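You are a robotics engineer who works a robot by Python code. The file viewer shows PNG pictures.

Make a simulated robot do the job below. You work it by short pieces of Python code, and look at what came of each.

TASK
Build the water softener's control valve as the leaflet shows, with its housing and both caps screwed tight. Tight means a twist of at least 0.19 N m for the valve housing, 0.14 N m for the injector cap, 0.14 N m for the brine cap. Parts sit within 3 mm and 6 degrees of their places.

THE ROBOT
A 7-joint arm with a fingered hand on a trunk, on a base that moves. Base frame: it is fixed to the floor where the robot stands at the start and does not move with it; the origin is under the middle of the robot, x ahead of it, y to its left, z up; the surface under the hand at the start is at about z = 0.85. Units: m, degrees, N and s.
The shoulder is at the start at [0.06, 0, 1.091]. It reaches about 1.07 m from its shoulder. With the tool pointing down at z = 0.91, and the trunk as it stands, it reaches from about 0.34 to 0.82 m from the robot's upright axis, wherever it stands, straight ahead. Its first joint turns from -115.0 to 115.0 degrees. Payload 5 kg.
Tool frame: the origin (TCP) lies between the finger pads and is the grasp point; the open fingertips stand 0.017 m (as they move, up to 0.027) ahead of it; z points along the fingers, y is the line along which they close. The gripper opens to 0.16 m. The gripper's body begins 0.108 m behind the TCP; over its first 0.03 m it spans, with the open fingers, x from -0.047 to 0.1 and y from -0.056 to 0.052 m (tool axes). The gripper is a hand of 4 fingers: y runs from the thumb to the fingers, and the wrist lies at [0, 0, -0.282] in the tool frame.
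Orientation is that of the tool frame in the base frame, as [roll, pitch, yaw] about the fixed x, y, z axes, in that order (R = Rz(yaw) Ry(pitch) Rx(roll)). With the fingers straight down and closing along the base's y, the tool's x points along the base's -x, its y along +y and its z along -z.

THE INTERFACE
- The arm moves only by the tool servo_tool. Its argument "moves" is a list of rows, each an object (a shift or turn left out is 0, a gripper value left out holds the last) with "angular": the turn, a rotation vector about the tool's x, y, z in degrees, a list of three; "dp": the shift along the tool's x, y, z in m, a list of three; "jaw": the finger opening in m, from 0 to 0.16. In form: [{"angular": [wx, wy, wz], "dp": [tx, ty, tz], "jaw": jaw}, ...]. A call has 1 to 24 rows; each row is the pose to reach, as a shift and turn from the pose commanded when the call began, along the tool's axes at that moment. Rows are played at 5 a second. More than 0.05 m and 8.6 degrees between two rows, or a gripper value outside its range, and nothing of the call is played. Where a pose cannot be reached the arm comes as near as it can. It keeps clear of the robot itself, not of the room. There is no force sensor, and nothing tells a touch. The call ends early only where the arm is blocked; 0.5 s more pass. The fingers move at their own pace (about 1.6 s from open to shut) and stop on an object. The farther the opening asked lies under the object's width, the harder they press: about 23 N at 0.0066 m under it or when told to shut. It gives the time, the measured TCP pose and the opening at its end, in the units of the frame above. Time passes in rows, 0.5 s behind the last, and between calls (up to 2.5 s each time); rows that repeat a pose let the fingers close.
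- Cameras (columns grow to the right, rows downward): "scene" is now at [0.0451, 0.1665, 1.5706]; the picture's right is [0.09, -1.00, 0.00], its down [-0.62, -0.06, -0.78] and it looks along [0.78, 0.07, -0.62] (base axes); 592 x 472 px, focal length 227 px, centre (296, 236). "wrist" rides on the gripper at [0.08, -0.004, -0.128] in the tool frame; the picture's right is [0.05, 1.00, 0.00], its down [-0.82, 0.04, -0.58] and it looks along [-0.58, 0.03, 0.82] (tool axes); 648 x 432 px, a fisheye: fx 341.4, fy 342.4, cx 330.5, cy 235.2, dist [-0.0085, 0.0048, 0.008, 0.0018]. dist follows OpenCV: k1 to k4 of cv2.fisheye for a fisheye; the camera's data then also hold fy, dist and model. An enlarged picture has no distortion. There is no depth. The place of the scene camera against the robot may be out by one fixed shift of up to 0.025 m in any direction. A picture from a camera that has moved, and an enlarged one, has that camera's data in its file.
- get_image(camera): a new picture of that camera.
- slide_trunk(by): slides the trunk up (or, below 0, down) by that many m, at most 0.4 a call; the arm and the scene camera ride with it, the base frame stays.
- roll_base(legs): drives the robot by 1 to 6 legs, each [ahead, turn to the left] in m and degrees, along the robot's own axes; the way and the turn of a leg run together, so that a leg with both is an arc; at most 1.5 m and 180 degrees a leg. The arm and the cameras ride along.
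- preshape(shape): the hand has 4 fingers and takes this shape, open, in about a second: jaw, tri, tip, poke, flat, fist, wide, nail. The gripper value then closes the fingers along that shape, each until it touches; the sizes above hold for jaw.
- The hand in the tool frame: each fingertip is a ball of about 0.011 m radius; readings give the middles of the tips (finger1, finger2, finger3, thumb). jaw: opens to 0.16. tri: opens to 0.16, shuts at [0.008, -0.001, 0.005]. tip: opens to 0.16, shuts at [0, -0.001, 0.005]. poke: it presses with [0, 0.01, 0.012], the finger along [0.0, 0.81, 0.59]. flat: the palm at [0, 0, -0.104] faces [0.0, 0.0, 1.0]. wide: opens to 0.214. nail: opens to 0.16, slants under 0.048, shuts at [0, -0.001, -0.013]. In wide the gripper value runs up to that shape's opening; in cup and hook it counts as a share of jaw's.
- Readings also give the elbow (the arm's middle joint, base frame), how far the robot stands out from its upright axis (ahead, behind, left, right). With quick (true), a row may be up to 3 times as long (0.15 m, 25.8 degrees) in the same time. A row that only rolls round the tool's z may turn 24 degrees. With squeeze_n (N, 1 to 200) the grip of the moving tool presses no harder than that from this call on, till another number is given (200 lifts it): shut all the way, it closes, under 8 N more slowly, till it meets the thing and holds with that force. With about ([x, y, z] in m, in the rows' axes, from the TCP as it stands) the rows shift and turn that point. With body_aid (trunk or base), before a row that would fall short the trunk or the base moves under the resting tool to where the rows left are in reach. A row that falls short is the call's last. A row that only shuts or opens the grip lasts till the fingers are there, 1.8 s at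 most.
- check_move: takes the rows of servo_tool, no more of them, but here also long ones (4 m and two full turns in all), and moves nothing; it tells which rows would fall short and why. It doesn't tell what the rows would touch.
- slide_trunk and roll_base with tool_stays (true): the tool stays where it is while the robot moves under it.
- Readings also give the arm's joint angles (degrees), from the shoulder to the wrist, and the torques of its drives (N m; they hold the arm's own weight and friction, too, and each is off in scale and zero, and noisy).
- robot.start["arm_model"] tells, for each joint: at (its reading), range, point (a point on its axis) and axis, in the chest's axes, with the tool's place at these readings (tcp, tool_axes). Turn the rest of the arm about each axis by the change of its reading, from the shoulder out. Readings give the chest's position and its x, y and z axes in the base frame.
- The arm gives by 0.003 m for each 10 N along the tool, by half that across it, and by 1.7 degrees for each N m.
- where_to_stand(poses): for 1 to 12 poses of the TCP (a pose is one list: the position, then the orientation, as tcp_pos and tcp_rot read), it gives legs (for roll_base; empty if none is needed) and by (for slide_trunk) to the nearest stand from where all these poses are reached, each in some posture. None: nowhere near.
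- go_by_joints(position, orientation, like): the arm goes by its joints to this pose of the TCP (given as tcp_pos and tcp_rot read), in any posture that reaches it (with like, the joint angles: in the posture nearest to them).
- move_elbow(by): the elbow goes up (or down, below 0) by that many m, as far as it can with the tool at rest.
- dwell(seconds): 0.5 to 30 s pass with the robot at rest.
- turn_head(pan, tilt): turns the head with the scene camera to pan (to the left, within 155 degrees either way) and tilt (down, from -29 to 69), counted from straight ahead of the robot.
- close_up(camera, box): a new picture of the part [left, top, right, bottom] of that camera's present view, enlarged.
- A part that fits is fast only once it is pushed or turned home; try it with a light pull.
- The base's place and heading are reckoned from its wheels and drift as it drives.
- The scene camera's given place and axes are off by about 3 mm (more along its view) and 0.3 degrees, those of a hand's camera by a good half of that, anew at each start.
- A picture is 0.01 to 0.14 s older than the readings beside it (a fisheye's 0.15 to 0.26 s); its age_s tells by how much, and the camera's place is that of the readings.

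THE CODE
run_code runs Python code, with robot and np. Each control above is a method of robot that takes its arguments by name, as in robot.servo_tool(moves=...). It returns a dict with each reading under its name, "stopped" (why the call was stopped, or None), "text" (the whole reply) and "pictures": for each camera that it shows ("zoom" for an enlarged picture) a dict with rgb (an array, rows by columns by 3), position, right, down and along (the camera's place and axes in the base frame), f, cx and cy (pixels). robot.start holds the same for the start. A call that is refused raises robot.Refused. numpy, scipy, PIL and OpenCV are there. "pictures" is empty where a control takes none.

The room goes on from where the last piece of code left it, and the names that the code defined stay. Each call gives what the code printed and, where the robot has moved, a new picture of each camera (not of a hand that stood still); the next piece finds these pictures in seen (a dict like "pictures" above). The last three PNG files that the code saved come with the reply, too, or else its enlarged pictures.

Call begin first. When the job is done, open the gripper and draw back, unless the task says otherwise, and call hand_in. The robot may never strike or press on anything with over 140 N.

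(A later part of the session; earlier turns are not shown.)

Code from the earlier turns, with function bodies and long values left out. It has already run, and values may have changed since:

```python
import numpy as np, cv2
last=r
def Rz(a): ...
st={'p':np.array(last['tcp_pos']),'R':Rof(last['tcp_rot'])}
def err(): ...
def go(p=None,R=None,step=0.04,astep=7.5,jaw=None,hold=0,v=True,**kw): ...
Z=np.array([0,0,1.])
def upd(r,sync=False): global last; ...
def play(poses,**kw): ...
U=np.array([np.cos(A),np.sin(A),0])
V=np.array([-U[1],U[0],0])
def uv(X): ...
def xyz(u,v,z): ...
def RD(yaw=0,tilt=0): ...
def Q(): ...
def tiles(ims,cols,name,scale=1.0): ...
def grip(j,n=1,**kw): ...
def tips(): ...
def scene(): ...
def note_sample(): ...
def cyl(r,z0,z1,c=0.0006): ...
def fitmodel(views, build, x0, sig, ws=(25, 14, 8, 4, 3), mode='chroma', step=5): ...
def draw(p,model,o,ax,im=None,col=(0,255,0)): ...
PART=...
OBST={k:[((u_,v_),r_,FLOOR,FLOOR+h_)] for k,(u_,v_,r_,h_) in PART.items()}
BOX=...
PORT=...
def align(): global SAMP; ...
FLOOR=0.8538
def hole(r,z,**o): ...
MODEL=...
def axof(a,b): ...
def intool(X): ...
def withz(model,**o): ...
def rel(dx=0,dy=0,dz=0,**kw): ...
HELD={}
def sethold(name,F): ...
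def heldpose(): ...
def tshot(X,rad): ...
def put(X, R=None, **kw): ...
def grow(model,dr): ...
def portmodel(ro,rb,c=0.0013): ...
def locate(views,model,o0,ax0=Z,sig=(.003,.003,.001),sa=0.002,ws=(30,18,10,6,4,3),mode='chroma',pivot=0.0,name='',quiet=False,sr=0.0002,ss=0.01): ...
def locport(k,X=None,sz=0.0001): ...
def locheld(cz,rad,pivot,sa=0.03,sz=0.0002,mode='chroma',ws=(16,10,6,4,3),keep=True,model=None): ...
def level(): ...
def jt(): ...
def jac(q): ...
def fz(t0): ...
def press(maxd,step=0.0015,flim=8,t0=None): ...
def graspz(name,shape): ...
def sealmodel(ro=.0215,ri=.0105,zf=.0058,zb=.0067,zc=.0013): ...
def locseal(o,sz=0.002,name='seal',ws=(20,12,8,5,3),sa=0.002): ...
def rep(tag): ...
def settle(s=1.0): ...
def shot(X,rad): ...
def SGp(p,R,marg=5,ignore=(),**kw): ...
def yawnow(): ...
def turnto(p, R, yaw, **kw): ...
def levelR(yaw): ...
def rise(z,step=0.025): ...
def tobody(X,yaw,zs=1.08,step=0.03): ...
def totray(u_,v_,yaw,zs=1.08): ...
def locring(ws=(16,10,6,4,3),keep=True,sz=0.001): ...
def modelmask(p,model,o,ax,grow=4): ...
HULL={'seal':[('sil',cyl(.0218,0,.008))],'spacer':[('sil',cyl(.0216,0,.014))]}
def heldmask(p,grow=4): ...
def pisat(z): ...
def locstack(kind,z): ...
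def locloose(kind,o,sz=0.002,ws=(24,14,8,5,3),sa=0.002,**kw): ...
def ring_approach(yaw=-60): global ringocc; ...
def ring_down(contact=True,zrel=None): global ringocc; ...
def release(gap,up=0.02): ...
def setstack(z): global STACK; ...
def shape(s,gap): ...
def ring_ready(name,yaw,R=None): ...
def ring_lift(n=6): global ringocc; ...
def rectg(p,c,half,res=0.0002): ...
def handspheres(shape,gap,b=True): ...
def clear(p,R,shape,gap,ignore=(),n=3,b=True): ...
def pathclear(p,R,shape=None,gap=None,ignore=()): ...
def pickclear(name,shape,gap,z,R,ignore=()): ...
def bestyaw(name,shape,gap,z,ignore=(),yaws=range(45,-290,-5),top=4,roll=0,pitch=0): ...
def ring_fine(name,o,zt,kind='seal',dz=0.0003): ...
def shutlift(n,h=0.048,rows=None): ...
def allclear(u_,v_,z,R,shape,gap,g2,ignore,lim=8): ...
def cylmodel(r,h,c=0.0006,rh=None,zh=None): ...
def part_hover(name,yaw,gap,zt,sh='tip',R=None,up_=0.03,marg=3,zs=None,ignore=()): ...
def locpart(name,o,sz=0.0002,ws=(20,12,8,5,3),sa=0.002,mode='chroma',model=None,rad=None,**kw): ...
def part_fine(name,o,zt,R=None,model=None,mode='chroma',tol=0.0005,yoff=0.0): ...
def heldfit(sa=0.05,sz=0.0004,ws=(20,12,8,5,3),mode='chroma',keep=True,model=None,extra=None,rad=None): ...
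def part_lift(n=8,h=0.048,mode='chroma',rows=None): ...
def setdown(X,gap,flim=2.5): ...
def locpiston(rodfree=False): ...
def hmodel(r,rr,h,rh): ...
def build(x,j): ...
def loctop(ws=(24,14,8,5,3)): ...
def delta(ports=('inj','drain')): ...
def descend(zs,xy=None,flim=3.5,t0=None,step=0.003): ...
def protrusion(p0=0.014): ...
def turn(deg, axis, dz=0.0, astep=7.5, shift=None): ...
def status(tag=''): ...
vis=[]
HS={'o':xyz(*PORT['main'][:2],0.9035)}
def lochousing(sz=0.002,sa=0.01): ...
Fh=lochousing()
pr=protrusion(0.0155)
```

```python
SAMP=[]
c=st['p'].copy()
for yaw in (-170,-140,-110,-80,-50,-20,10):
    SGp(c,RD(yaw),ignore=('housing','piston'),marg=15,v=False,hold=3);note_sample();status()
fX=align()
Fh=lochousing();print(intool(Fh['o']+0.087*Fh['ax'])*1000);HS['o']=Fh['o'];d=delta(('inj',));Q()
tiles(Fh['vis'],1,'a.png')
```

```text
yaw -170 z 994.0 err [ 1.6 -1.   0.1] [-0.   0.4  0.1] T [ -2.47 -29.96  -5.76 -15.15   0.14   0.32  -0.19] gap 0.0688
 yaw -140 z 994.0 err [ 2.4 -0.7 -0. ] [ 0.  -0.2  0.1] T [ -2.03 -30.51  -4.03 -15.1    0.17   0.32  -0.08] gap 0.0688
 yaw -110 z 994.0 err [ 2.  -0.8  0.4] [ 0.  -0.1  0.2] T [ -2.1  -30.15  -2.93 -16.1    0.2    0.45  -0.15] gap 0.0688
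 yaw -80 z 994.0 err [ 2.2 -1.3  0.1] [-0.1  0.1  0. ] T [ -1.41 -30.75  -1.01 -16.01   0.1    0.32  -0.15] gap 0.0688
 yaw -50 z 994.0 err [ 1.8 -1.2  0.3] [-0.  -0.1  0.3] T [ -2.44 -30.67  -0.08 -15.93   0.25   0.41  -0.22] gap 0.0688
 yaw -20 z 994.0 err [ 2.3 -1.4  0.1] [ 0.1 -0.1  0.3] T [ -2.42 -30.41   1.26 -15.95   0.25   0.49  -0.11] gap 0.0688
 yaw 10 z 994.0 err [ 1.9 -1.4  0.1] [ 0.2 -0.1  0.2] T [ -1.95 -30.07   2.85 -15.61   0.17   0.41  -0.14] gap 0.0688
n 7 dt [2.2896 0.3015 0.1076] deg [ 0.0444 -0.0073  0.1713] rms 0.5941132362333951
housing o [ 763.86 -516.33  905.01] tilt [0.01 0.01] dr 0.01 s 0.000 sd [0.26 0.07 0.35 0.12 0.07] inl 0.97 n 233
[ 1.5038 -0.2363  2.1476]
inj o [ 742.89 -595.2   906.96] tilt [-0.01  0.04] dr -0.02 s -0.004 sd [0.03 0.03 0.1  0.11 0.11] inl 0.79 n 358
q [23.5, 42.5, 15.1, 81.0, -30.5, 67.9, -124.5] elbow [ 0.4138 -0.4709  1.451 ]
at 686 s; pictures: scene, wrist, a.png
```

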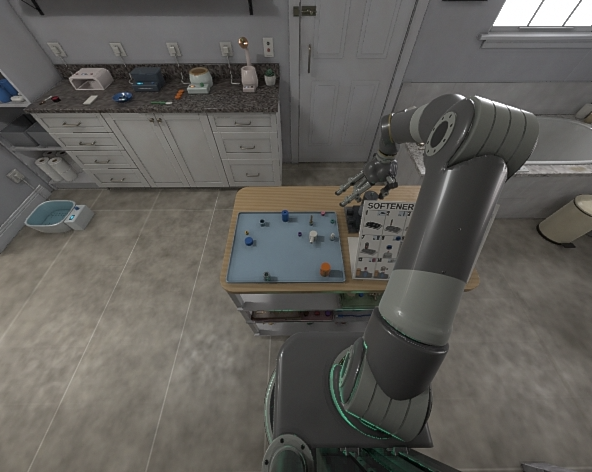

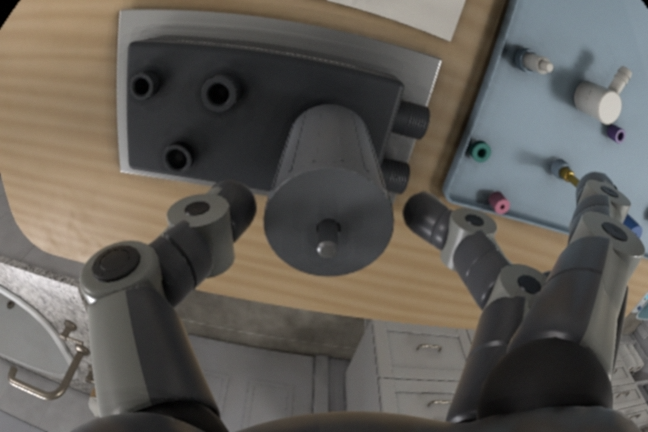

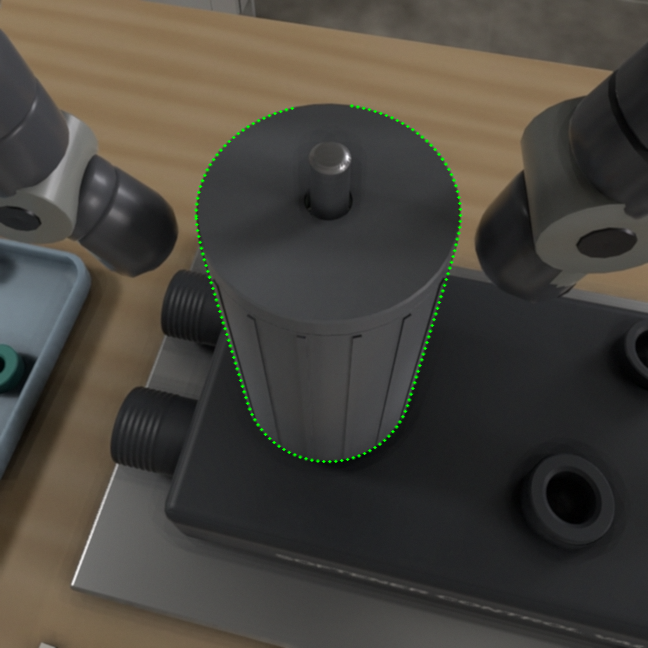

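```python
AX=xyz(0.7641,-0.5161,0)
go(AX+(HS['o'][2]+0.092)*Z,v=False);settle();t0=jt();status('open')
grip(0.0,3,squeeze_n=14);settle();status('shut');z0=st['p'][2]
go(st['p']+0.002*Z,v=False);settle();status('pull');print(fz(t0))
go(AX+(z0-0.001)*Z,v=False);settle();status('push');print(fz(t0))
HELD.update(name='housing',o=np.array([0,0,0.092]),ax=np.array([0,0,-1.]),zg=0.087,part='housing')
vis=[]
pr=protrusion(0.015);print(pr*1000)
for k in range(7):
    turn(32,AX,dz=0.0001);settle();status()
    if k%2==0: pr=protrusion(pr);print('protrusion',pr*1000);vis.append(protrusion.vis)
    if jt()[6]>0.12: break
tiles(vis,4,'a.png',0.6)
```

```text
open yaw 10 z 997.0 err [-0.3  0.2 -0.4] [ 0.2 -0.1 -0.3] T [ -2.06 -29.88   2.5  -15.09   0.23   0.5   -0.23] gap 0.0688
shut yaw 10 z 997.0 err [-0.3  0.1 -0.6] [ 0.2 -0.1 -0.1] T [ -2.86 -30.59   3.14 -15.57   0.39   0.59  -0.14] gap 0.0494
pull yaw 10 z 999.0 err [-0.2 -0.  -2.1] [ 0.2  0.  -0.1] T [ -2.15 -33.58   3.25 -18.53   0.16   0.21  -0.2 ] gap 0.0489
-6.817945256265364
push yaw 10 z 996.0 err [-0.5 -0.1  0.3] [ 0.2 -0.1 -0.1] T [ -1.78 -28.42   1.99 -12.42   0.09   1.1   -0.14] gap 0.0489
3.5758237850646166
16.030116864311065
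 yaw -22 z 995.9 err [-0.3  1.4 -0. ] [ 0.1 -0.2 -0.2] T [ -2.09 -27.95   1.3  -11.58   0.28   1.33  -0.1 ] gap 0.0489
protrusion 16.36037753975589
 yaw -54 z 995.8 err [-0.2  1.3 -0.2] [ 0.  -0.2  0. ] T [ -1.8  -28.44  -0.07 -11.87   0.13   1.26  -0.16] gap 0.0487
 yaw -86 z 995.7 err [-0.3  1.3 -0.1] [ 0.1 -0.1 -0.1] T [ -3.02 -29.28  -0.29 -12.65   0.42   1.45  -0.12] gap 0.0487
protrusion 16.548945129744965
 yaw -118 z 995.6 err [-1.3  0.4 -1.2] [-0.2  0.  -0.1] T [ -1.76 -29.46  -3.07 -13.35   0.     1.14  -0.22] gap 0.0482
 yaw -150 z 995.5 err [-1.1  0.4 -1.4] [-0.  -0.2  0.2] T [ -1.71 -28.82  -4.28 -12.39   0.02   1.19  -0.1 ] gap 0.0484
protrusion 17.21709531644788
 yaw -182 z 995.4 err [ 0.   0.8 -1.1] [-0.1 -0.3 -0.3] T [ -1.77 -29.04  -6.11 -11.93  -0.06   1.12  -0.19] gap 0.0487
 yaw -214 z 995.3 err [-0.1  0.3 -1.4] [ 0.  -0.1  0.1] T [ -1.54 -28.66  -7.46 -11.57  -0.24   1.07  -0.19] gap 0.0493
protrusion 16.604712014051756
at 711 s; pictures: scene, wrist, a.png
```

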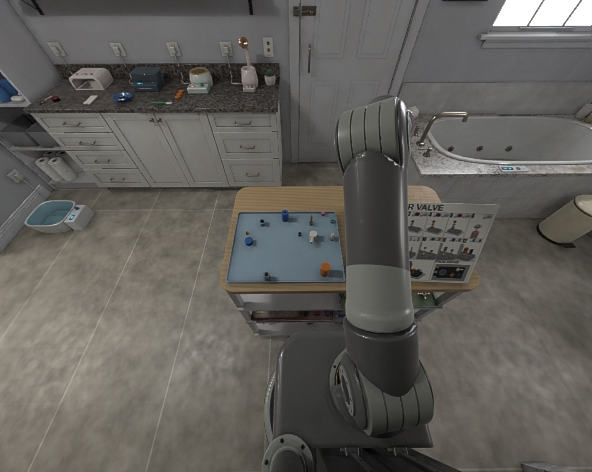

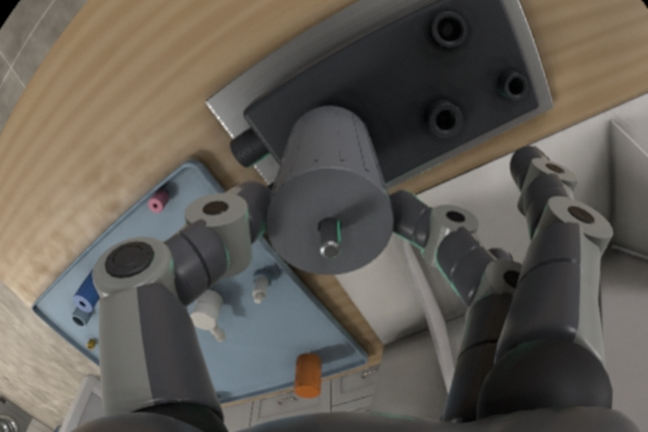

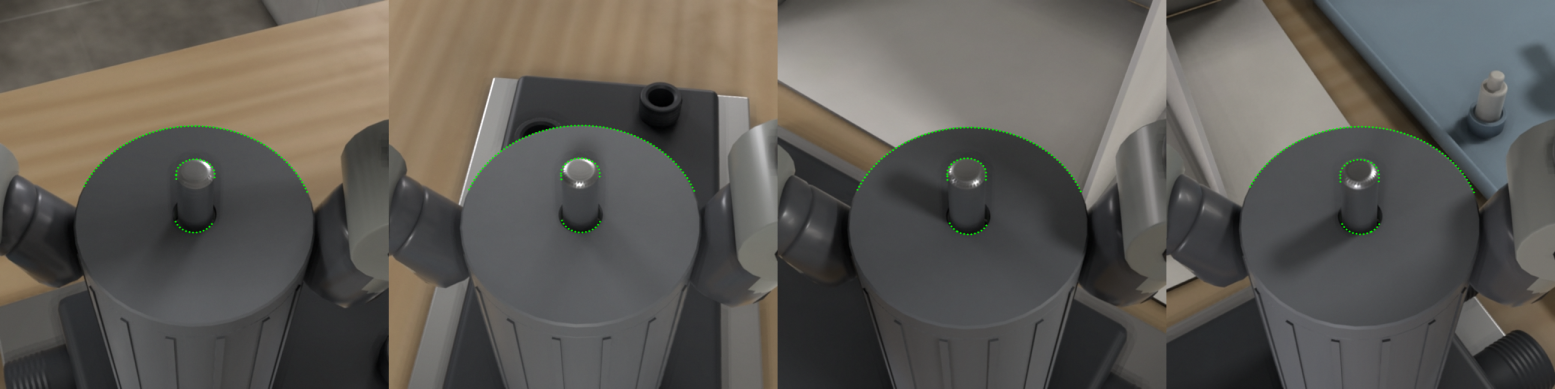

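```python
import inspect
status()
print(AX, HS, HELD.keys())
```

```text
 yaw -214 z 995.3 err [-0.1  0.3 -1.4] [ 0.  -0.1  0.1] T [ -1.54 -28.66  -7.46 -11.57  -0.24   1.07  -0.19] gap 0.0493
[0.9213 0.0364 0.    ] {'o': array([0.9213, 0.0361, 0.905 ])} dict_keys(['name', 'o', 'ax', 'zg', 'part'])
at 711 s; pictures: none, as the robot has not moved
```

```python
def backturn(yaw_to,z,ign=('housing','piston'),X=None):
    X=AX if X is None else X
    y=yawnow()
    if y>60: y-=360
    n=int(np.ceil(abs(yaw_to-y)/100))
    for k in range(1,n+1):
        yy=y+(yaw_to-y)*k/n
        SGp(np.array([X[0],X[1],z]),RD(yy),ignore=ign)
print(yawnow())
HELD.clear()
r=grip(0.068,2)
status('open')
print(st.keys() if hasattr(st,'keys') else st)
```

```text
-213.82867933063426
open yaw -214 z 995.3 err [-1.3  0.9 -0.7] [ 0.  -0.1  0.2] T [ -2.22 -29.28  -7.98 -14.38   0.01   0.35  -0.21] gap 0.0675
dict_keys(['p', 'R'])
at 713 s; pictures: scene, wrist
```

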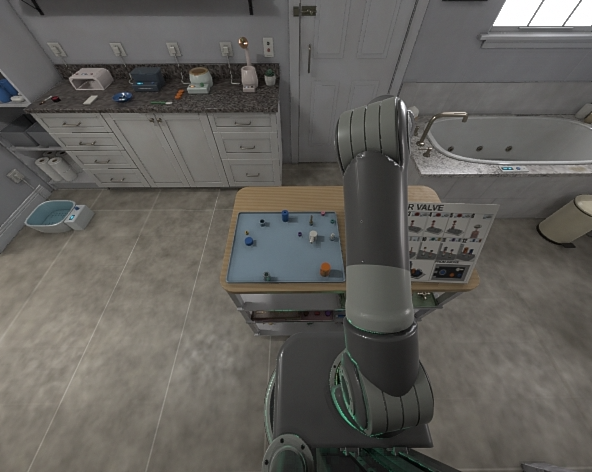

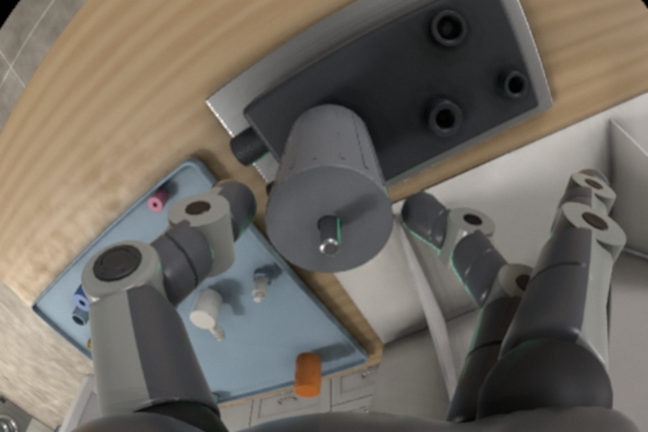

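```python
backturn(10,0.9945)
settle()
status('back')
print(protrusion(0.0167))
```

```text
tcp [0.9208 0.0388 0.994 ] err mm [-0.5  2.4 -0.5] deg [-0.  -0.1  0. ] gap 0.0675
tcp [0.9199 0.0359 0.9933] err mm [-1.4 -0.5 -1.2] deg [-0.  -0.2  0. ] gap 0.0675
tcp [0.92   0.0354 0.9938] err mm [-1.3 -1.  -0.7] deg [-0.1  0.1 -0.1] gap 0.0675
back yaw 10 z 994.5 err [-1.5 -0.1 -1. ] [-0.2 -0.1  0. ] T [ -1.86 -30.64   2.69 -15.35   0.17   0.47  -0.2 ] gap 0.0675
0.017478739606804336
at 721 s; pictures: scene, wrist, 1114_zoom.png
```

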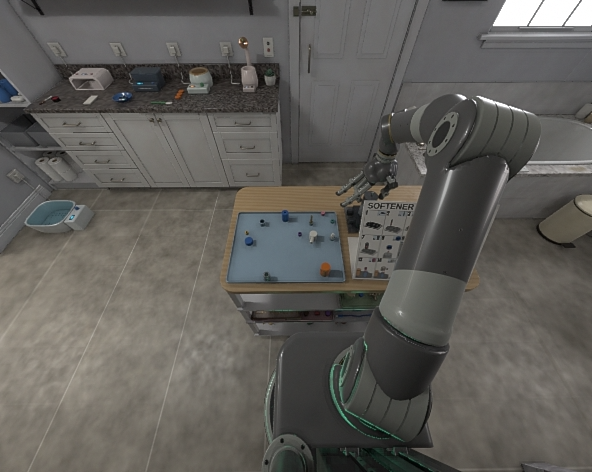

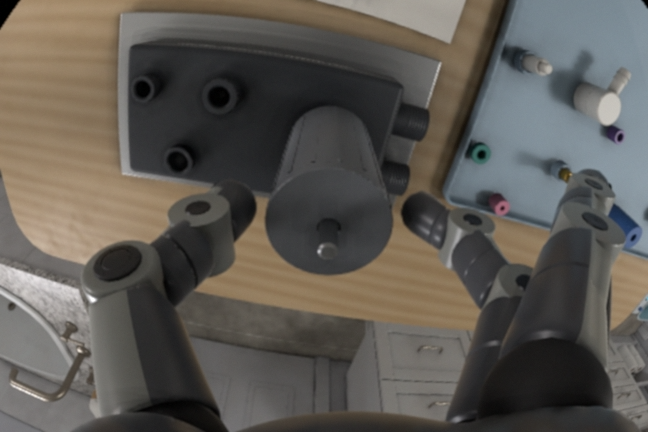

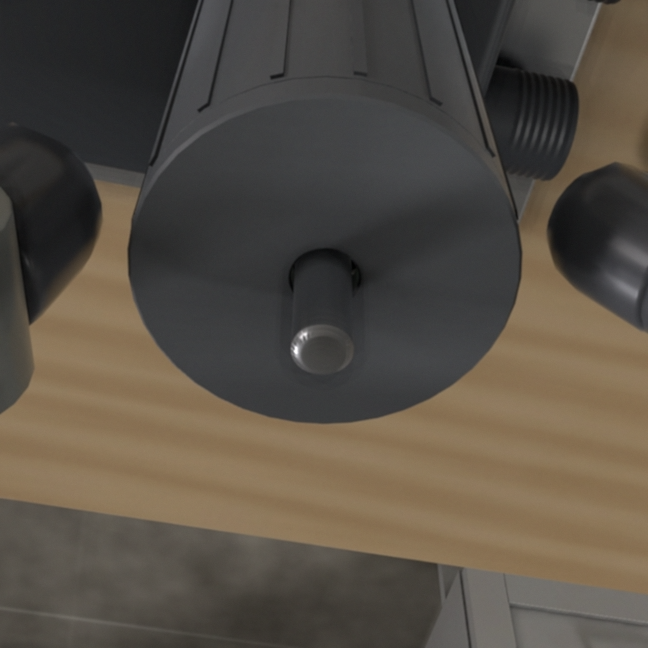

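```python
def stroke(X,ymin=-214,stepdeg=32,pitch=0.003,tl=0.08,base=-0.18):
    while True:
        y=yawnow()
        if y-ymin<4: return 'end'
        d=min(stepdeg,y-ymin)
        turn(d,X,dz=pitch*d/360)
        settle(0.5)
        status()
        T=jt()
        if T[6]-base>tl: return 'torque'
go(np.array([AX[0],AX[1],0.9940]),RD(10),v=False)
grip(0.0,2,squeeze_n=14)
settle(); status('grip')
print(jt())
import dis
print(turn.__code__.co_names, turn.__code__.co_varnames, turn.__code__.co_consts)
```

```text
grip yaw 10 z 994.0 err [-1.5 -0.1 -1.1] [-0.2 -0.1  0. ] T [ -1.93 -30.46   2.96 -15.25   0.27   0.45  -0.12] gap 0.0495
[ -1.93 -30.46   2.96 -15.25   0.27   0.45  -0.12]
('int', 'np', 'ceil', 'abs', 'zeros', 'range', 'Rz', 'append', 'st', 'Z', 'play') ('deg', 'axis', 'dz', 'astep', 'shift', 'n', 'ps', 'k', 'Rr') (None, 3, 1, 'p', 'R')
at 724 s; pictures: scene, wrist
```

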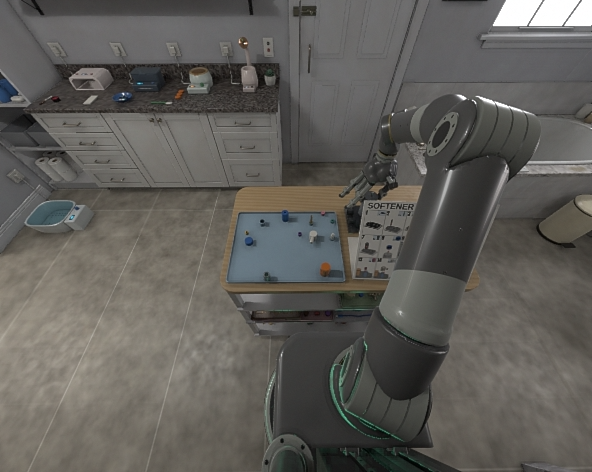

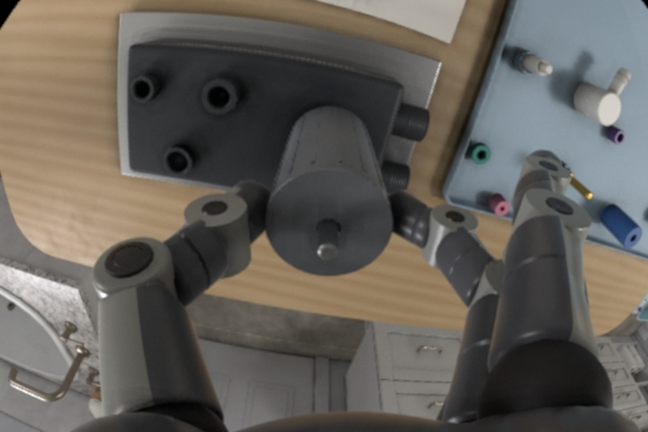

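```python
print(stroke(AX,tl=0.14))
```

```text
yaw -22 z 993.7 err [-0.5  1.6 -0.9] [-0.   0.1  0.1] T [ -1.68 -29.77   1.54 -13.81   0.14   1.01  -0.25] gap 0.0492
 yaw -54 z 993.5 err [-0.2  1.6 -0.9] [ 0.1 -0.  -0. ] T [ -2.11 -30.43   1.08 -15.54   0.32   0.41  -0.22] gap 0.0491
 yaw -86 z 993.2 err [ 0.6 -0.3 -0.3] [ 0.1 -0.  -0. ] T [ -3.58 -30.21   0.51 -15.68   0.61   0.79  -0.26] gap 0.0489
 yaw -118 z 992.9 err [ 0.4 -0.4 -0.2] [ 0.2 -0.2 -0.1] T [ -1.7  -30.25  -2.56 -14.15   0.06   0.89  -0.25] gap 0.0485
 yaw -150 z 992.7 err [ 0.8 -0.5 -0.2] [-0.  -0.3  0.2] T [ -2.31 -30.48  -3.96 -15.4    0.12   0.29  -0.19] gap 0.0485
 yaw -182 z 992.4 err [-0.4  0.6 -0.1] [-0.2 -0.3  0.2] T [ -2.3  -30.19  -5.44 -14.41   0.13   0.5   -0.28] gap 0.0485
 yaw -214 z 992.1 err [-0.3  0.5 -0.1] [-0.2 -0.1  0.1] T [ -2.23 -29.84  -6.82 -14.1    0.18   0.45  -0.26] gap 0.0485
end
at 737 s; pictures: scene, wrist
```

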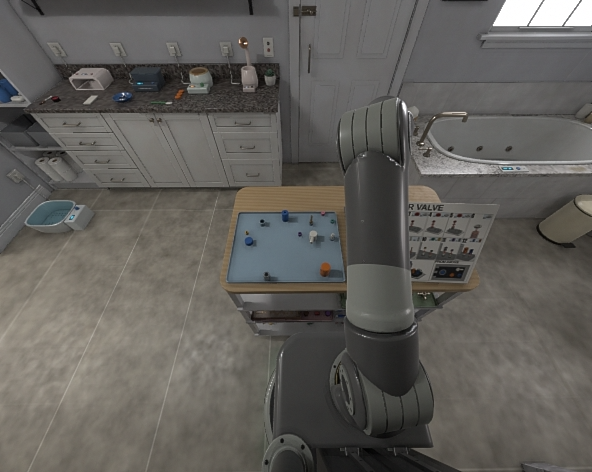

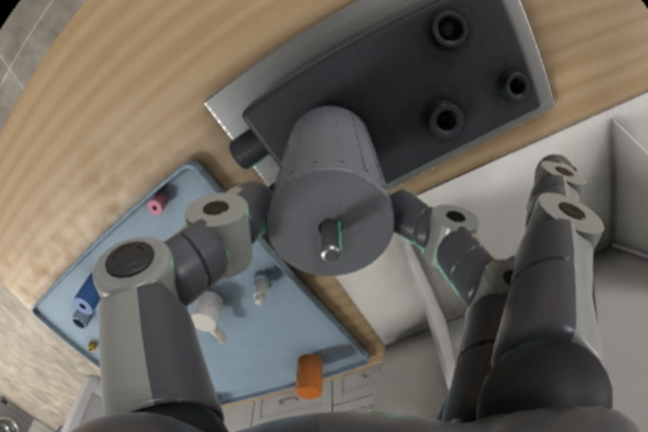

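```python
print(Q())
am=robot.start['arm_model']
print(am if not isinstance(am,dict) else {k:(v if k!='joints' else v[-1]) for k,v in am.items()})
grip(0.068,2); settle(); status('open')
backturn(10,0.9925)
settle()
status('back'); print(Q())
print(protrusion(0.019))
```

```text
q [-8.4, 46.7, -34.7, 80.9, 8.1, 71.9, 72.6] elbow [ 0.4493 -0.3433  1.4314]
None
{'at': [-13.67, 10.77, 27.63, 93.33, -32.48, 92.08, -75.4], 'range': [[-112.0, 112.0], [-18.0, 155.0], [-147.0, 147.0], [2.0, 147.0], [-164.0, 164.0], [-164.0, 164.0], [-172.0, 172.0]], 'point': [[0.06, -0.0001, -0.0999], [0.06, -0.0002, 0.0001], [0.081, 0.005, 0.1141], [0.1593, 0.0428, 0.3736], [0.2593, 0.1282, 0.384], [0.4529, 0.3026, 0.3246], [0.4529, 0.3027, 0.2546]], 'axis': [[0.0, 0.0001, -1.0], [-0.2363, 0.9717, 0.0001], [0.1815, 0.044, 0.9824], [-0.652, 0.7532, 0.0867], [0.7244, 0.6526, -0.2223], [-0.2181, 0.8385, -0.4994], [0.0001, 0.0009, -1.0]], 'slides': [False, False, False, False, False, False, False], 'tcp': [0.4529, 0.3029, 0.0429], 'tool_axes': [[-1.0, 0.0, -0.0001], [0.0, 1.0, 0.0009], [0.0001, 0.0009, -1.0]]}
open yaw -214 z 992.1 err [-0.3  0.6 -0.1] [-0.2 -0.2  0.1] T [ -1.9  -30.    -7.52 -14.42   0.04   0.34  -0.19] gap 0.0675
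tcp [0.9196 0.0378 0.9927] err mm [-1.7  1.4  0.2] deg [ 0.1 -0.1  0.2] gap 0.0676
tcp [0.921  0.0383 0.9919] err mm [-0.3  1.9 -0.6] deg [ 0.3 -0.1 -0. ] gap 0.0676
tcp [0.9208 0.0378 0.9923] err mm [-0.5  1.4 -0.2] deg [0.1 0.1 0. ] gap 0.0676
back yaw 10 z 992.5 err [ 0.8  0.8 -0.6] [ 0.1  0.  -0.3] T [ -1.72 -30.54   3.04 -15.44   0.19   0.46  -0.21] gap 0.0676
q [24.7, 42.8, 16.8, 81.2, -31.9, 68.0, -123.5] elbow [ 0.415  -0.4742  1.4521]
None
0.01610237609266621
at 748 s; pictures: scene, wrist, 1141_zoom.png
```

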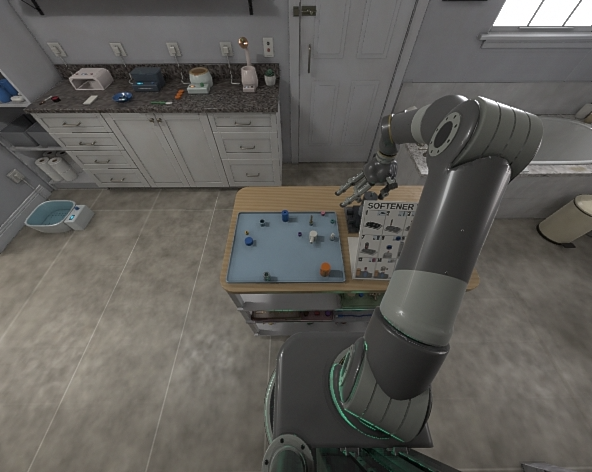

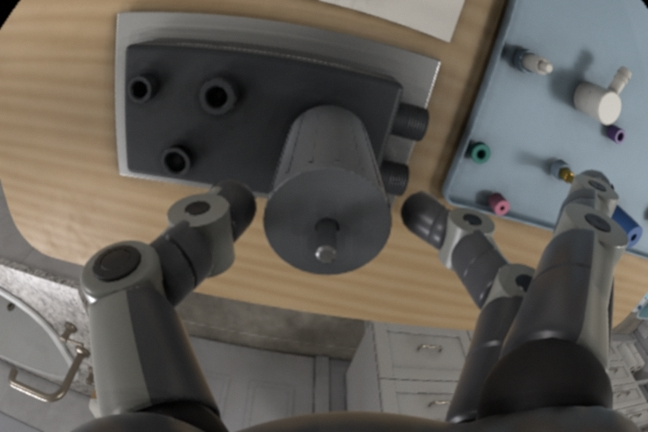

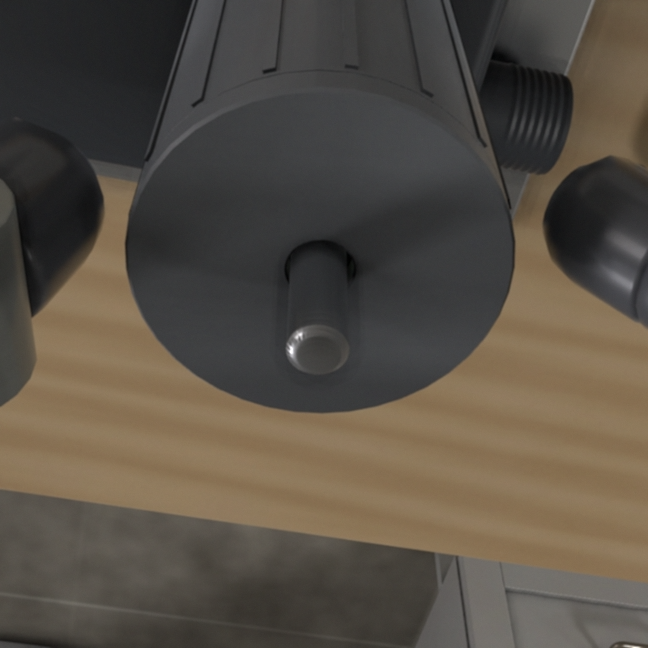

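```python
go(np.array([AX[0],AX[1],0.9920]),RD(10),v=False)
grip(0.0,2,squeeze_n=14)
settle(); status('grip')
print(stroke(AX,tl=0.14,base=-0.2))
```

```text
grip yaw 10 z 992.0 err [ 0.7  0.4 -0.5] [ 0.1  0.  -0.1] T [ -2.29 -30.36   4.05 -15.33   0.39   0.47  -0.23] gap 0.0491
 yaw -22 z 991.7 err [ 0.3  0.4 -0.5] [ 0.2 -0.3  0. ] T [ -1.88 -29.94   1.5  -13.66   0.12   1.09  -0.18] gap 0.0491
 yaw -54 z 991.5 err [ 0.3 -0.  -0.7] [ 0.1 -0.  -0. ] T [ -1.72 -29.68  -0.17 -13.68   0.06   1.02  -0.12] gap 0.0492
 yaw -86 z 991.2 err [ 0.5  1.  -0.9] [ 0.2  0.1 -0. ] T [ -3.65 -30.2    0.88 -15.03   0.6    0.85  -0.16] gap 0.049
 yaw -118 z 990.9 err [ 0.6  0.9 -0.8] [ 0.1 -0.1 -0. ] T [ -4.27 -30.01  -0.47 -15.77   0.71   0.79  -0.15] gap 0.049
 yaw -150 z 990.7 err [-0.1  0.3 -0.3] [ 0.3 -0.   0.1] T [ -3.28 -30.65  -3.18 -15.03   0.35   0.48  -0.19] gap 0.0491
 yaw -182 z 990.4 err [-0.1  0.6 -0.3] [-0.2  0.1 -0.2] T [ -4.2  -30.12  -3.67 -14.68   0.71   0.98  -0.15] gap 0.0495
 yaw -214 z 990.1 err [ 1.3  1.5 -0.2] [-0.3 -0.  -0.2] T [ -4.32 -29.39  -5.46 -13.97   0.6    0.99  -0.14] gap 0.0495
end
at 764 s; pictures: scene, wrist
```

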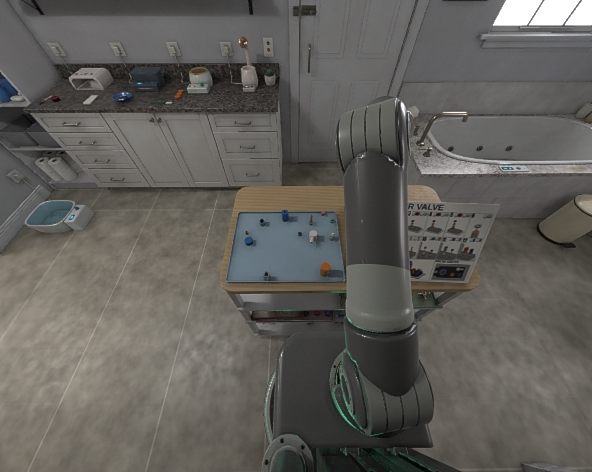

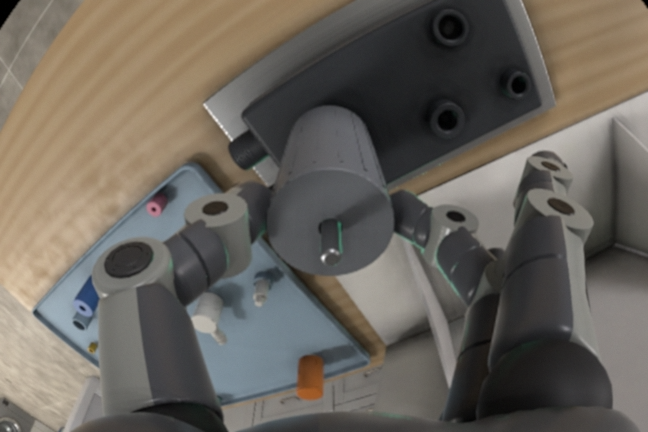

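```python
grip(0.068,2); settle(); status('open')
backturn(10,0.9905)
settle()
status('back')
print(protrusion(0.0215))
go(np.array([AX[0],AX[1],0.9900]),RD(10),v=False)
grip(0.0,2,squeeze_n=14)
settle(); status('grip')
print(stroke(AX,tl=0.14,base=-0.2,stepdeg=24))
```

```text
open yaw -214 z 990.1 err [-0.9  1.4 -0.1] [-0.1  0.1 -0.1] T [ -2.12 -29.62  -7.59 -14.22   0.03   0.28  -0.22] gap 0.0667
tcp [0.9203 0.0384 0.9902] err mm [-1.   2.  -0.3] deg [-0.1 -0.1  0.1] gap 0.0668
tcp [0.92   0.0382 0.9894] err mm [-1.3  1.8 -1.1] deg [-0.  -0.2 -0. ] gap 0.0668
tcp [0.9198 0.038  0.9897] err mm [-1.5  1.6 -0.8] deg [-0.2  0.1 -0.1] gap 0.0668
back yaw 10 z 990.5 err [-0.5  2.2  0.4] [-0.2  0.1 -0.1] T [ -2.27 -30.24   3.   -15.09   0.18   0.49  -0.18] gap 0.0668
0.02273562815921367
grip yaw 10 z 990.0 err [ 0.5  0.8 -0.6] [-0.3 -0.   0. ] T [ -2.65 -29.4    3.19 -14.63   0.46   0.65  -0.13] gap 0.0493
 yaw -14 z 989.8 err [ 0.6  0.6 -0.5] [-0.2 -0.2 -0. ] T [ -1.78 -30.53   2.13 -15.24   0.18   0.55  -0.2 ] gap 0.049
 yaw -38 z 989.6 err [ 0.6  0.5 -0.5] [-0.2  0.   0. ] T [ -1.75 -30.31   0.95 -13.67   0.23   1.14  -0.21] gap 0.0494
 yaw -62 z 989.4 err [ 0.7  0.4 -0.5] [-0.2 -0.   0.1] T [ -2.52 -30.54   0.24 -15.63   0.27   0.48  -0.19] gap 0.0489
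 yaw -86 z 989.2 err [ 0.9  0.4 -0.6] [-0.2  0.1 -0.3] T [ -3.76 -30.51   0.51 -14.88   0.62   0.81  -0.11] gap 0.0489
 yaw -110 z 989.0 err [ 0.8  0.5 -0.5] [-0.2  0.  -0.2] T [ -4.15 -30.53  -0.07 -14.81   0.62   0.88  -0.16] gap 0.0491
 yaw -134 z 988.8 err [ 0.7  0.6 -0.5] [-0.2  0.  -0.1] T [ -3.5  -30.59  -1.72 -14.66   0.58   0.68  -0.19] gap 0.0488
 yaw -158 z 988.6 err [ 0.9  0.4 -0.5] [-0.1  0.2 -0.1] T [ -2.29 -30.52  -4.29 -15.6    0.12   0.37  -0.17] gap 0.0488
 yaw -182 z 988.4 err [ 0.1  0.4 -0.5] [ 0.1  0.3 -0.1] T [ -1.79 -30.6   -5.62 -14.79   0.05   0.32  -0.23] gap 0.0488
 yaw -206 z 988.2 err [-0.1  0.4 -0.5] [-0.   0.1  0.3] T [ -1.52 -29.28  -6.83 -12.35   0.     1.04   0.  ] gap 0.0487
torque
at 792 s; pictures: scene, wrist, 1167_zoom.png
```

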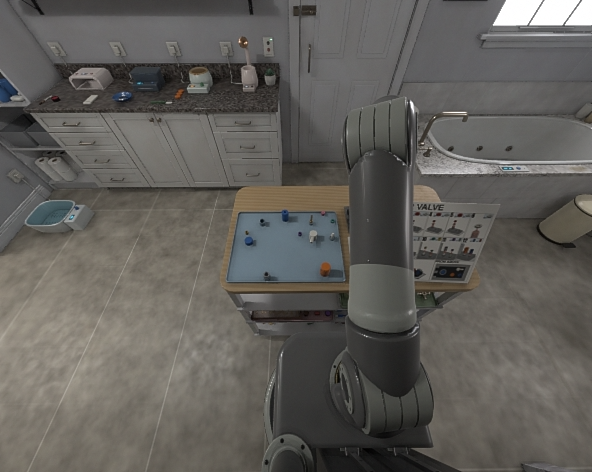

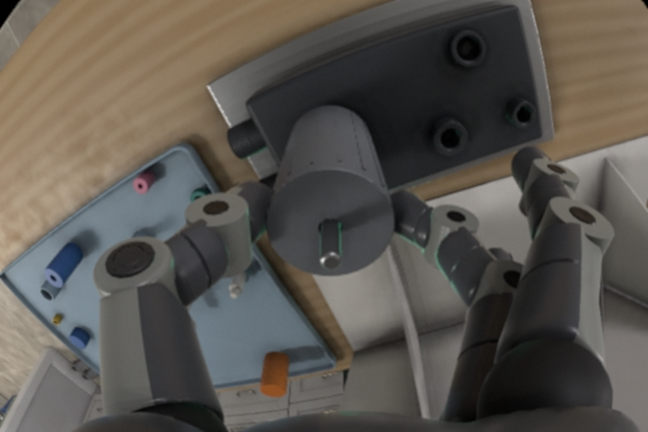

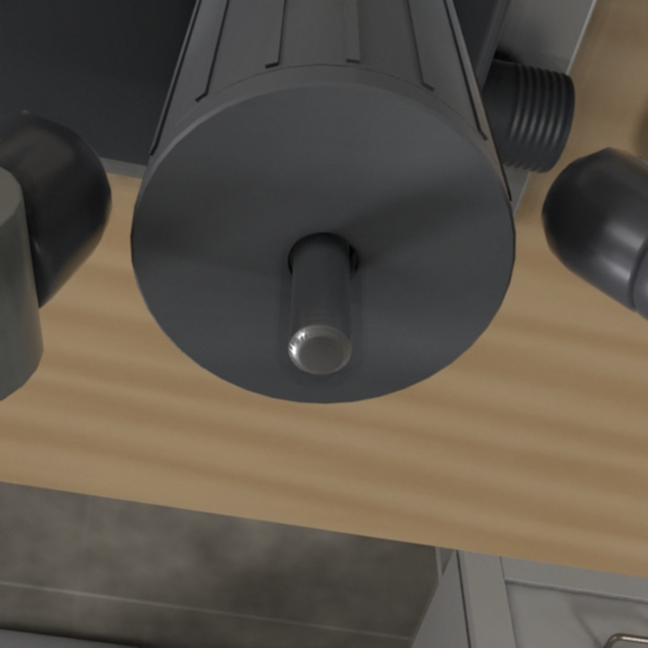

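```python
def t7(n=4):
    v=[]
    for i in range(n):
        settle(0.5); v.append(jt()[6])
    return np.round(v,2), round(float(np.mean(v)),3)
print(t7()); status()
turn(2,AX); print(t7()); status()
```

```text
(array([0., 0., 0., 0.]), 0.0)
 yaw -206 z 988.2 err [-0.1  0.4 -0.5] [-0.   0.1  0.3] T [ -1.52 -29.28  -6.83 -12.35   0.     1.04   0.  ] gap 0.0487
(array([0.17, 0.17, 0.17, 0.17]), 0.17)
 yaw -208 z 988.2 err [ 0.1  0.5 -0.5] [-0.   0.1  0.4] T [ -2.33 -28.98  -7.63 -13.83   0.02   0.87   0.17] gap 0.0487
at 793 s; pictures: scene, wrist
```

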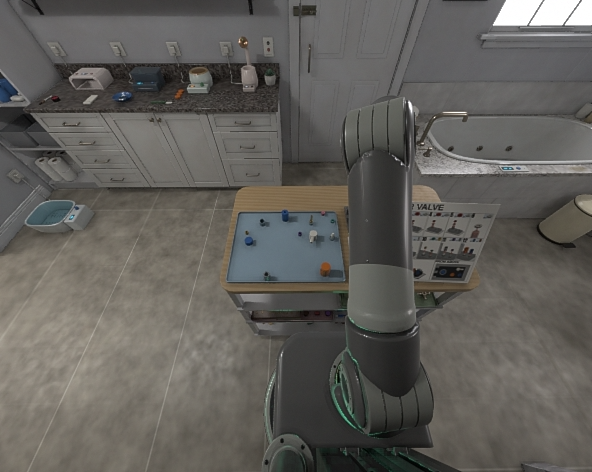

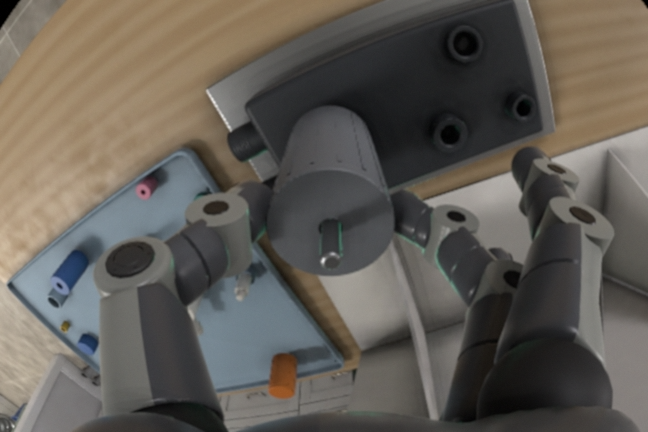

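```python
def t7(n=4):
    v=[]
    for i in range(n):
        r=robot.dwell(seconds=0.5); upd(r); v.append(jt()[6])
    return np.round(v,2), round(float(np.mean(v)),3)
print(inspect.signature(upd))
print(t7()); status()
turn(1,AX); print(t7()); status()
```

```text
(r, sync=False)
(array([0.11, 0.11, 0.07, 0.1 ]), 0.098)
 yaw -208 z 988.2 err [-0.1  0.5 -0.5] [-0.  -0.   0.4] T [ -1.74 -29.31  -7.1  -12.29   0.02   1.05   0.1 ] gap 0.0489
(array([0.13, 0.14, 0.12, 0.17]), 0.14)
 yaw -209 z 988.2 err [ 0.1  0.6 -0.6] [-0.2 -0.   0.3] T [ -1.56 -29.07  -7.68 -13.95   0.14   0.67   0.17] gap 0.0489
at 798 s; pictures: scene, wrist
```

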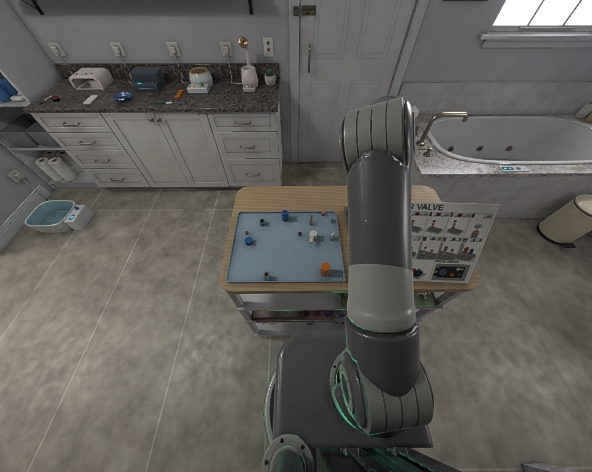

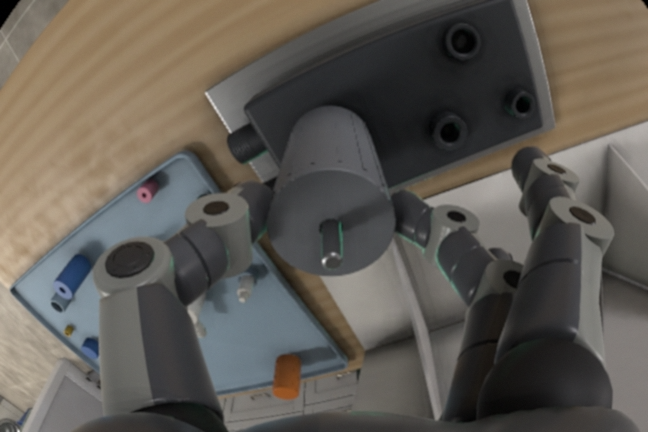

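```python
turn(1.5,AX); print(t7()); status()
z1=shot() if False else None
grip(0.068,2); print(t7(2)); status('open')
print(protrusion(0.024))
```

```text
(array([0.18, 0.18, 0.16, 0.15]), 0.168)
 yaw -210 z 988.2 err [ 0.   0.6 -0.6] [-0.2 -0.   0.5] T [ -1.54 -29.1   -7.45 -12.05  -0.04   1.07   0.15] gap 0.0489
(array([-0.16, -0.16]), -0.16)
open yaw -210 z 988.2 err [-1.   1.9 -0.9] [-0.2 -0.1 -0.1] T [ -2.   -30.    -7.19 -14.43   0.04   0.36  -0.16] gap 0.0676
0.021851784372684074
at 804 s; pictures: scene, wrist, 1212_zoom.png
```

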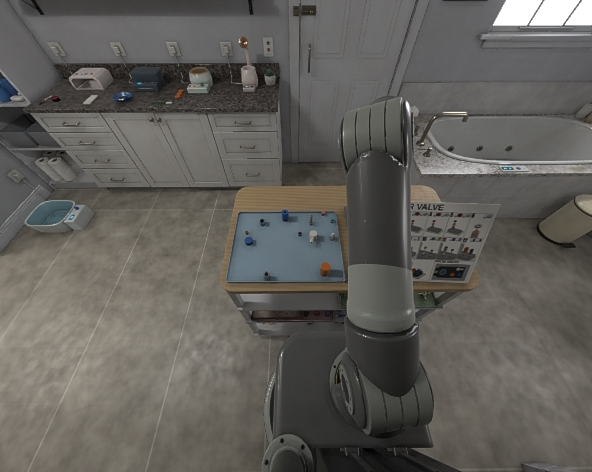

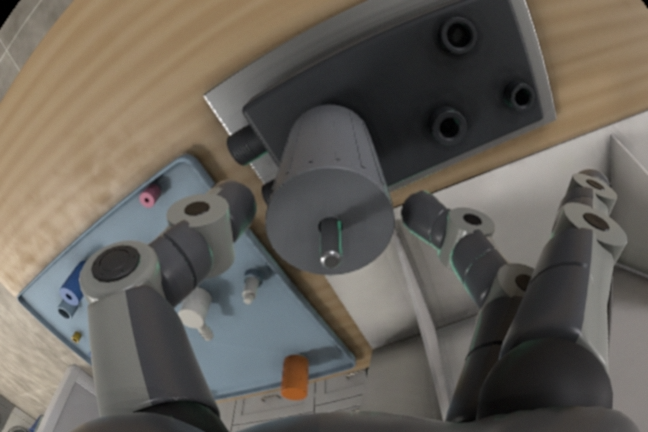

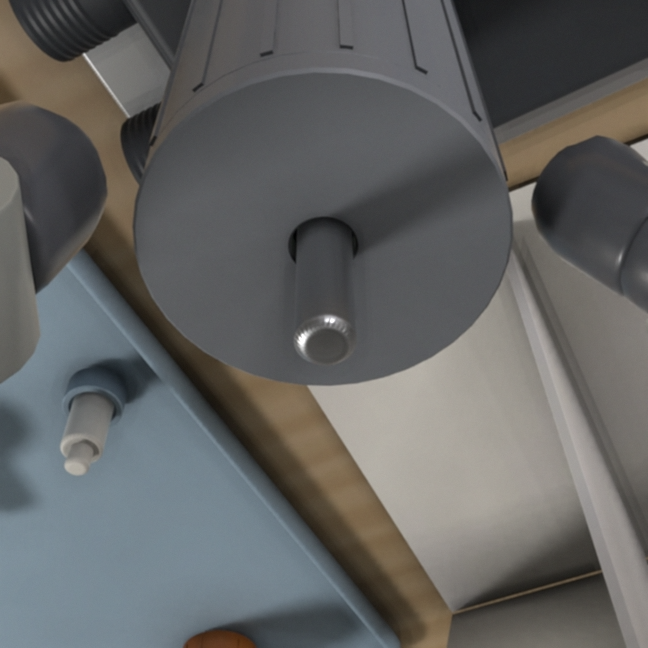

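```python
rise(1.07)
print(OBST); print(BOX); print(PART); print(PORT)
print(MODEL.keys(), HULL.keys())
```

```text
{'orange': [((np.float64(0.5055665031749652), np.float64(-0.32939915098787903)), 0.0173, 0.8535, 0.9059)], 'purple': [((np.float64(0.6807620929903518), np.float64(-0.2389275291334685)), 0.008, 0.8535, 0.8675)], 'teal': [((np.float64(0.7526443148057331), np.float64(-0.3843247830825157)), 0.00935, 0.8535, 0.8615)], 'pink': [((np.float64(0.7933097391529815), np.float64(-0.3446779666241222)), 0.0081, 0.8535, 0.8705)], 'knob': [((np.float64(0.6424918617729803), np.float64(-0.029384233358047934)), 0.0165, 0.8535, 0.8728)], 'yellow': [((np.float64(0.6878608165801099), np.float64(-0.014918091670934046)), 0.007, 0.8535, 0.8675)], 'screen': [((np.float64(0.48263438813389825), np.float64(-0.11441184990711303)), 0.011, 0.8535, 0.8855000000000001)], 'elbow': [((np.float64(0.6642814559902869), np.float64(-0.2935693319873112)), 0.0156, 0.8535, 0.8891)], 'stem': [((np.float64(0.7409198332963275), np.float64(-0.28838534086049833)), 0.006, 0.8535, 0.9108)], 'throat': [((np.float64(0.6611947872942698), np.float64(-0.37247652712104484)), 0.0071, 0.8538, 0.8848), ((np.float64(0.6611947872942698), np.float64(-0.37247652712104484)), 0.0041, 0.8538, 0.8928)], 'barb': [((np.float64(0.6442814559902869), np.float64(-0.2915693319873112)), 0.007, 0.8718, 0.8858), ((np.float64(0.6362814559902868), np.float64(-0.2907693319873112)), 0.007, 0.8718, 0.8858), ((np.float64(0.6292814559902868), np.float64(-0.2900693319873112)), 0.007, 0.8718, 0.8858)], 'cups': [((np.float64(0.7401808193913856), np.float64(-0.07724841796291936)), 0.015, 0.8538, 0.8788), ((np.float64(0.7409198332963275), np.float64(-0.28838534086049833)), 0.0105, 0.8538, 0.8648), ((np.float64(0.6611947872942698), np.float64(-0.37247652712104484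)), 0.0115, 0.8538, 0.8658)], 'port_main': [((np.float64(0.7644659418350945), np.float64(-0.5152137198786247)), 0.0228, 0.89, np.float64(0.9150124441861002))], 'port_inj': [((np.float64(0.7426383403240078), np.float64(-0.5941286955519168)), 0.0133, 0.89, np.float64(0.9069624487353612))], 'port_brine': [((np.float64(0.7429174041957752), np.float64(-0.6529282755439949)), 0.011, 0.89, np.float64(0.9068551355921743))], 'port_drain': [((np.float64(0.7973611833827499), np.float64(-0.6240474277297576)), 0.013, 0.89, np.float64(0.9026764351517447))], 'piston': [((np.float64(0.7644659418350945), np.float64(-0.5152137198786247)), 0.004, 0.989, 1.021)], 'bcap': [((np.float64(0.7650511084134497), np.float64(-0.1753297349827293)), 0.015, 0.8538, 0.9028)], 'housing': [((np.float64(0.7644659418350945), np.float64(-0.5152137198786247)), 0.0277, 0.895, 1.007)]}
{'body': ([0.722, -0.68, 0.85], [0.82, -0.455, 0.896]), 'rimR': ([0.4646, -0.4048, 0.85], [0.807, -0.401, 0.863]), 'rimL': ([0.4646, 0.034, 0.85], [0.807, 0.039, 0.863]), 'rimF': ([0.8032, -0.4048, 0.85], [0.807, 0.039, 0.863]), 'rimN': ([0.4646, -0.4048, 0.85], [0.4685, 0.039, 0.863])}
{'orange': (np.float64(0.5055665031749652), np.float64(-0.32939915098787903), 0.0173, 0.0524), 'bcap': (np.float64(0.7650511084134497), np.float64(-0.1753297349827293), 0.015, 0.049), 'purple': (np.float64(0.6807620929903518), np.float64(-0.2389275291334685), 0.008, 0.014), 'teal': (np.float64(0.7526443148057331), np.float64(-0.3843247830825157), 0.00935, 0.008), 'pink': (np.float64(0.7933097391529815), np.float64(-0.3446779666241222), 0.0081, 0.017), 'knob': (np.float64(0.6424918617729803), np.float64(-0.029384233358047934), 0.0165, 0.0193), 'yellow': (np.float64(0.6878608165801099), np.float64(-0.014918091670934046), 0.007, 0.014), 'screen': (np.float64(0.48263438813389825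), np.float64(-0.11441184990711303), 0.011, 0.032), 'housing': (np.float64(0.509617731665665), np.float64(-0.026757615713996475), 0.0275, 0.1022), 'elbow': (np.float64(0.6642814559902869), np.float64(-0.2935693319873112), 0.0156, 0.0356), 'piston': (np.float64(0.7401808193913856), np.float64(-0.07724841796291936), 0.00975, 0.1257), 'stem': (np.float64(0.7409198332963275), np.float64(-0.28838534086049833), 0.006, 0.0573), 'throat': (np.float64(0.6611947872942698), np.float64(-0.37247652712104484), 0.007, 0.039), 'r1': (np.float64(0.49467149834101287), np.float64(-0.20678800947172973), 0.0214, 0.014), 'r2': (np.float64(0.5855097071761604), np.float64(-0.23298436172144005), 0.0214, 0.014), 'r3': (np.float64(0.7474824064111188), np.float64(-0.333777628102665), 0.0214, 0.014), 's1': (np.float64(0.5827145608915985), np.float64(-0.20672318951644628), 0.0214, 0.008), 's2': (np.float64(0.6220023570582022), np.float64(-0.13085181437445803), 0.0214, 0.008), 's3': (np.float64(0.7505410750070389), np.float64(-0.2403619175132673), 0.0214, 0.008), 's4': (np.float64(0.7723938152170323), np.float64(-0.14333026245101277), 0.0214, 0.008)}
{'main': (np.float64(0.7644659418350945), np.float64(-0.5152137198786247), np.float64(0.9150124441861002), 0.0228), 'inj': (np.float64(0.7426383403240078), np.float64(-0.5941286955519168), np.float64(0.9069624487353612), 0.0133), 'brine': (np.float64(0.7429174041957752), np.float64(-0.6529282755439949), np.float64(0.9068551355921743), 0.011), 'drain': (np.float64(0.7973611833827499), np.float64(-0.6240474277297576), np.float64(0.9026764351517447), 0.013)}
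dict_keys(['piston', 'stem', 'throat', 'seal', 'spacer', 'bcap', 'housing']) dict_keys(['seal', 'spacer', 'bcap', 'housing'])
at 805 s; pictures: scene, wrist
```

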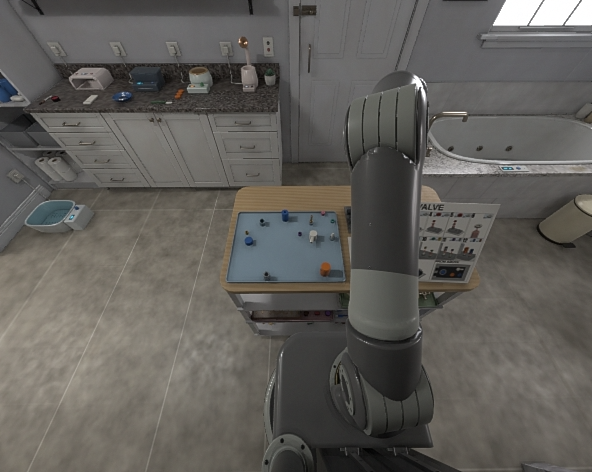

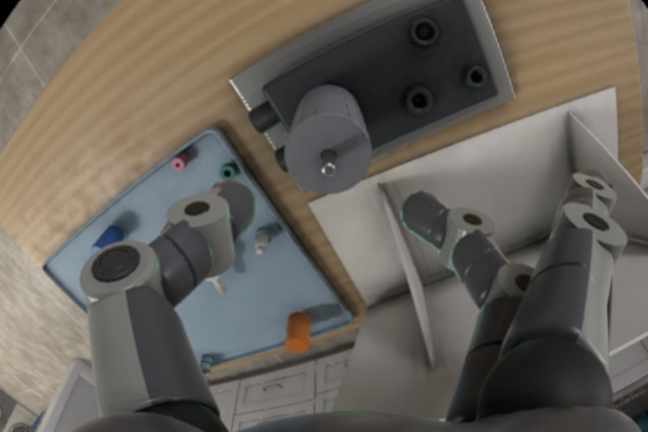

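```python
um,vm=PORT['main'][:2]
OBST['housing']=[((um,vm),0.0277,0.895,0.999)]
HS['o']=np.array([0.9213,0.0361,0.896])
print(bestyaw('knob','tip',0.05,FLOOR+0.020,top=8))
print(MODEL['bcap'], HULL['bcap'])
totray(PART['knob'][0],PART['knob'][1],-90,zs=1.08)
settle()
p=scene()
```

```text
[(15.4, -205, 'yellow', 'th'), (14.7, -160, 'rimL', 'th'), (12.8, 45, 'rimL', 'f1'), (10.6, 20, 'rimL', 'f2'), (10.6, -20, 'rimL', 'f2'), (6.3, -115, 'cups', 'f3b'), (6.0, -285, 'yellow', 'th'), (3.9, -45, 'yellow', 'f2')]
[('sil', [(0.01417, 0), (0.01477, 0.0006), (0.01477, 0.0489), (0.01417, 0.0495)]), ('circ', [(0.00464, 0.0495)], {'mode': 'gray', 'pol': 1})] [('sil', [(0.0146, 0), (0.0152, 0.0006), (0.0152, 0.0489), (0.0146, 0.0495)])]
at 813 s; pictures: scene, wrist
```

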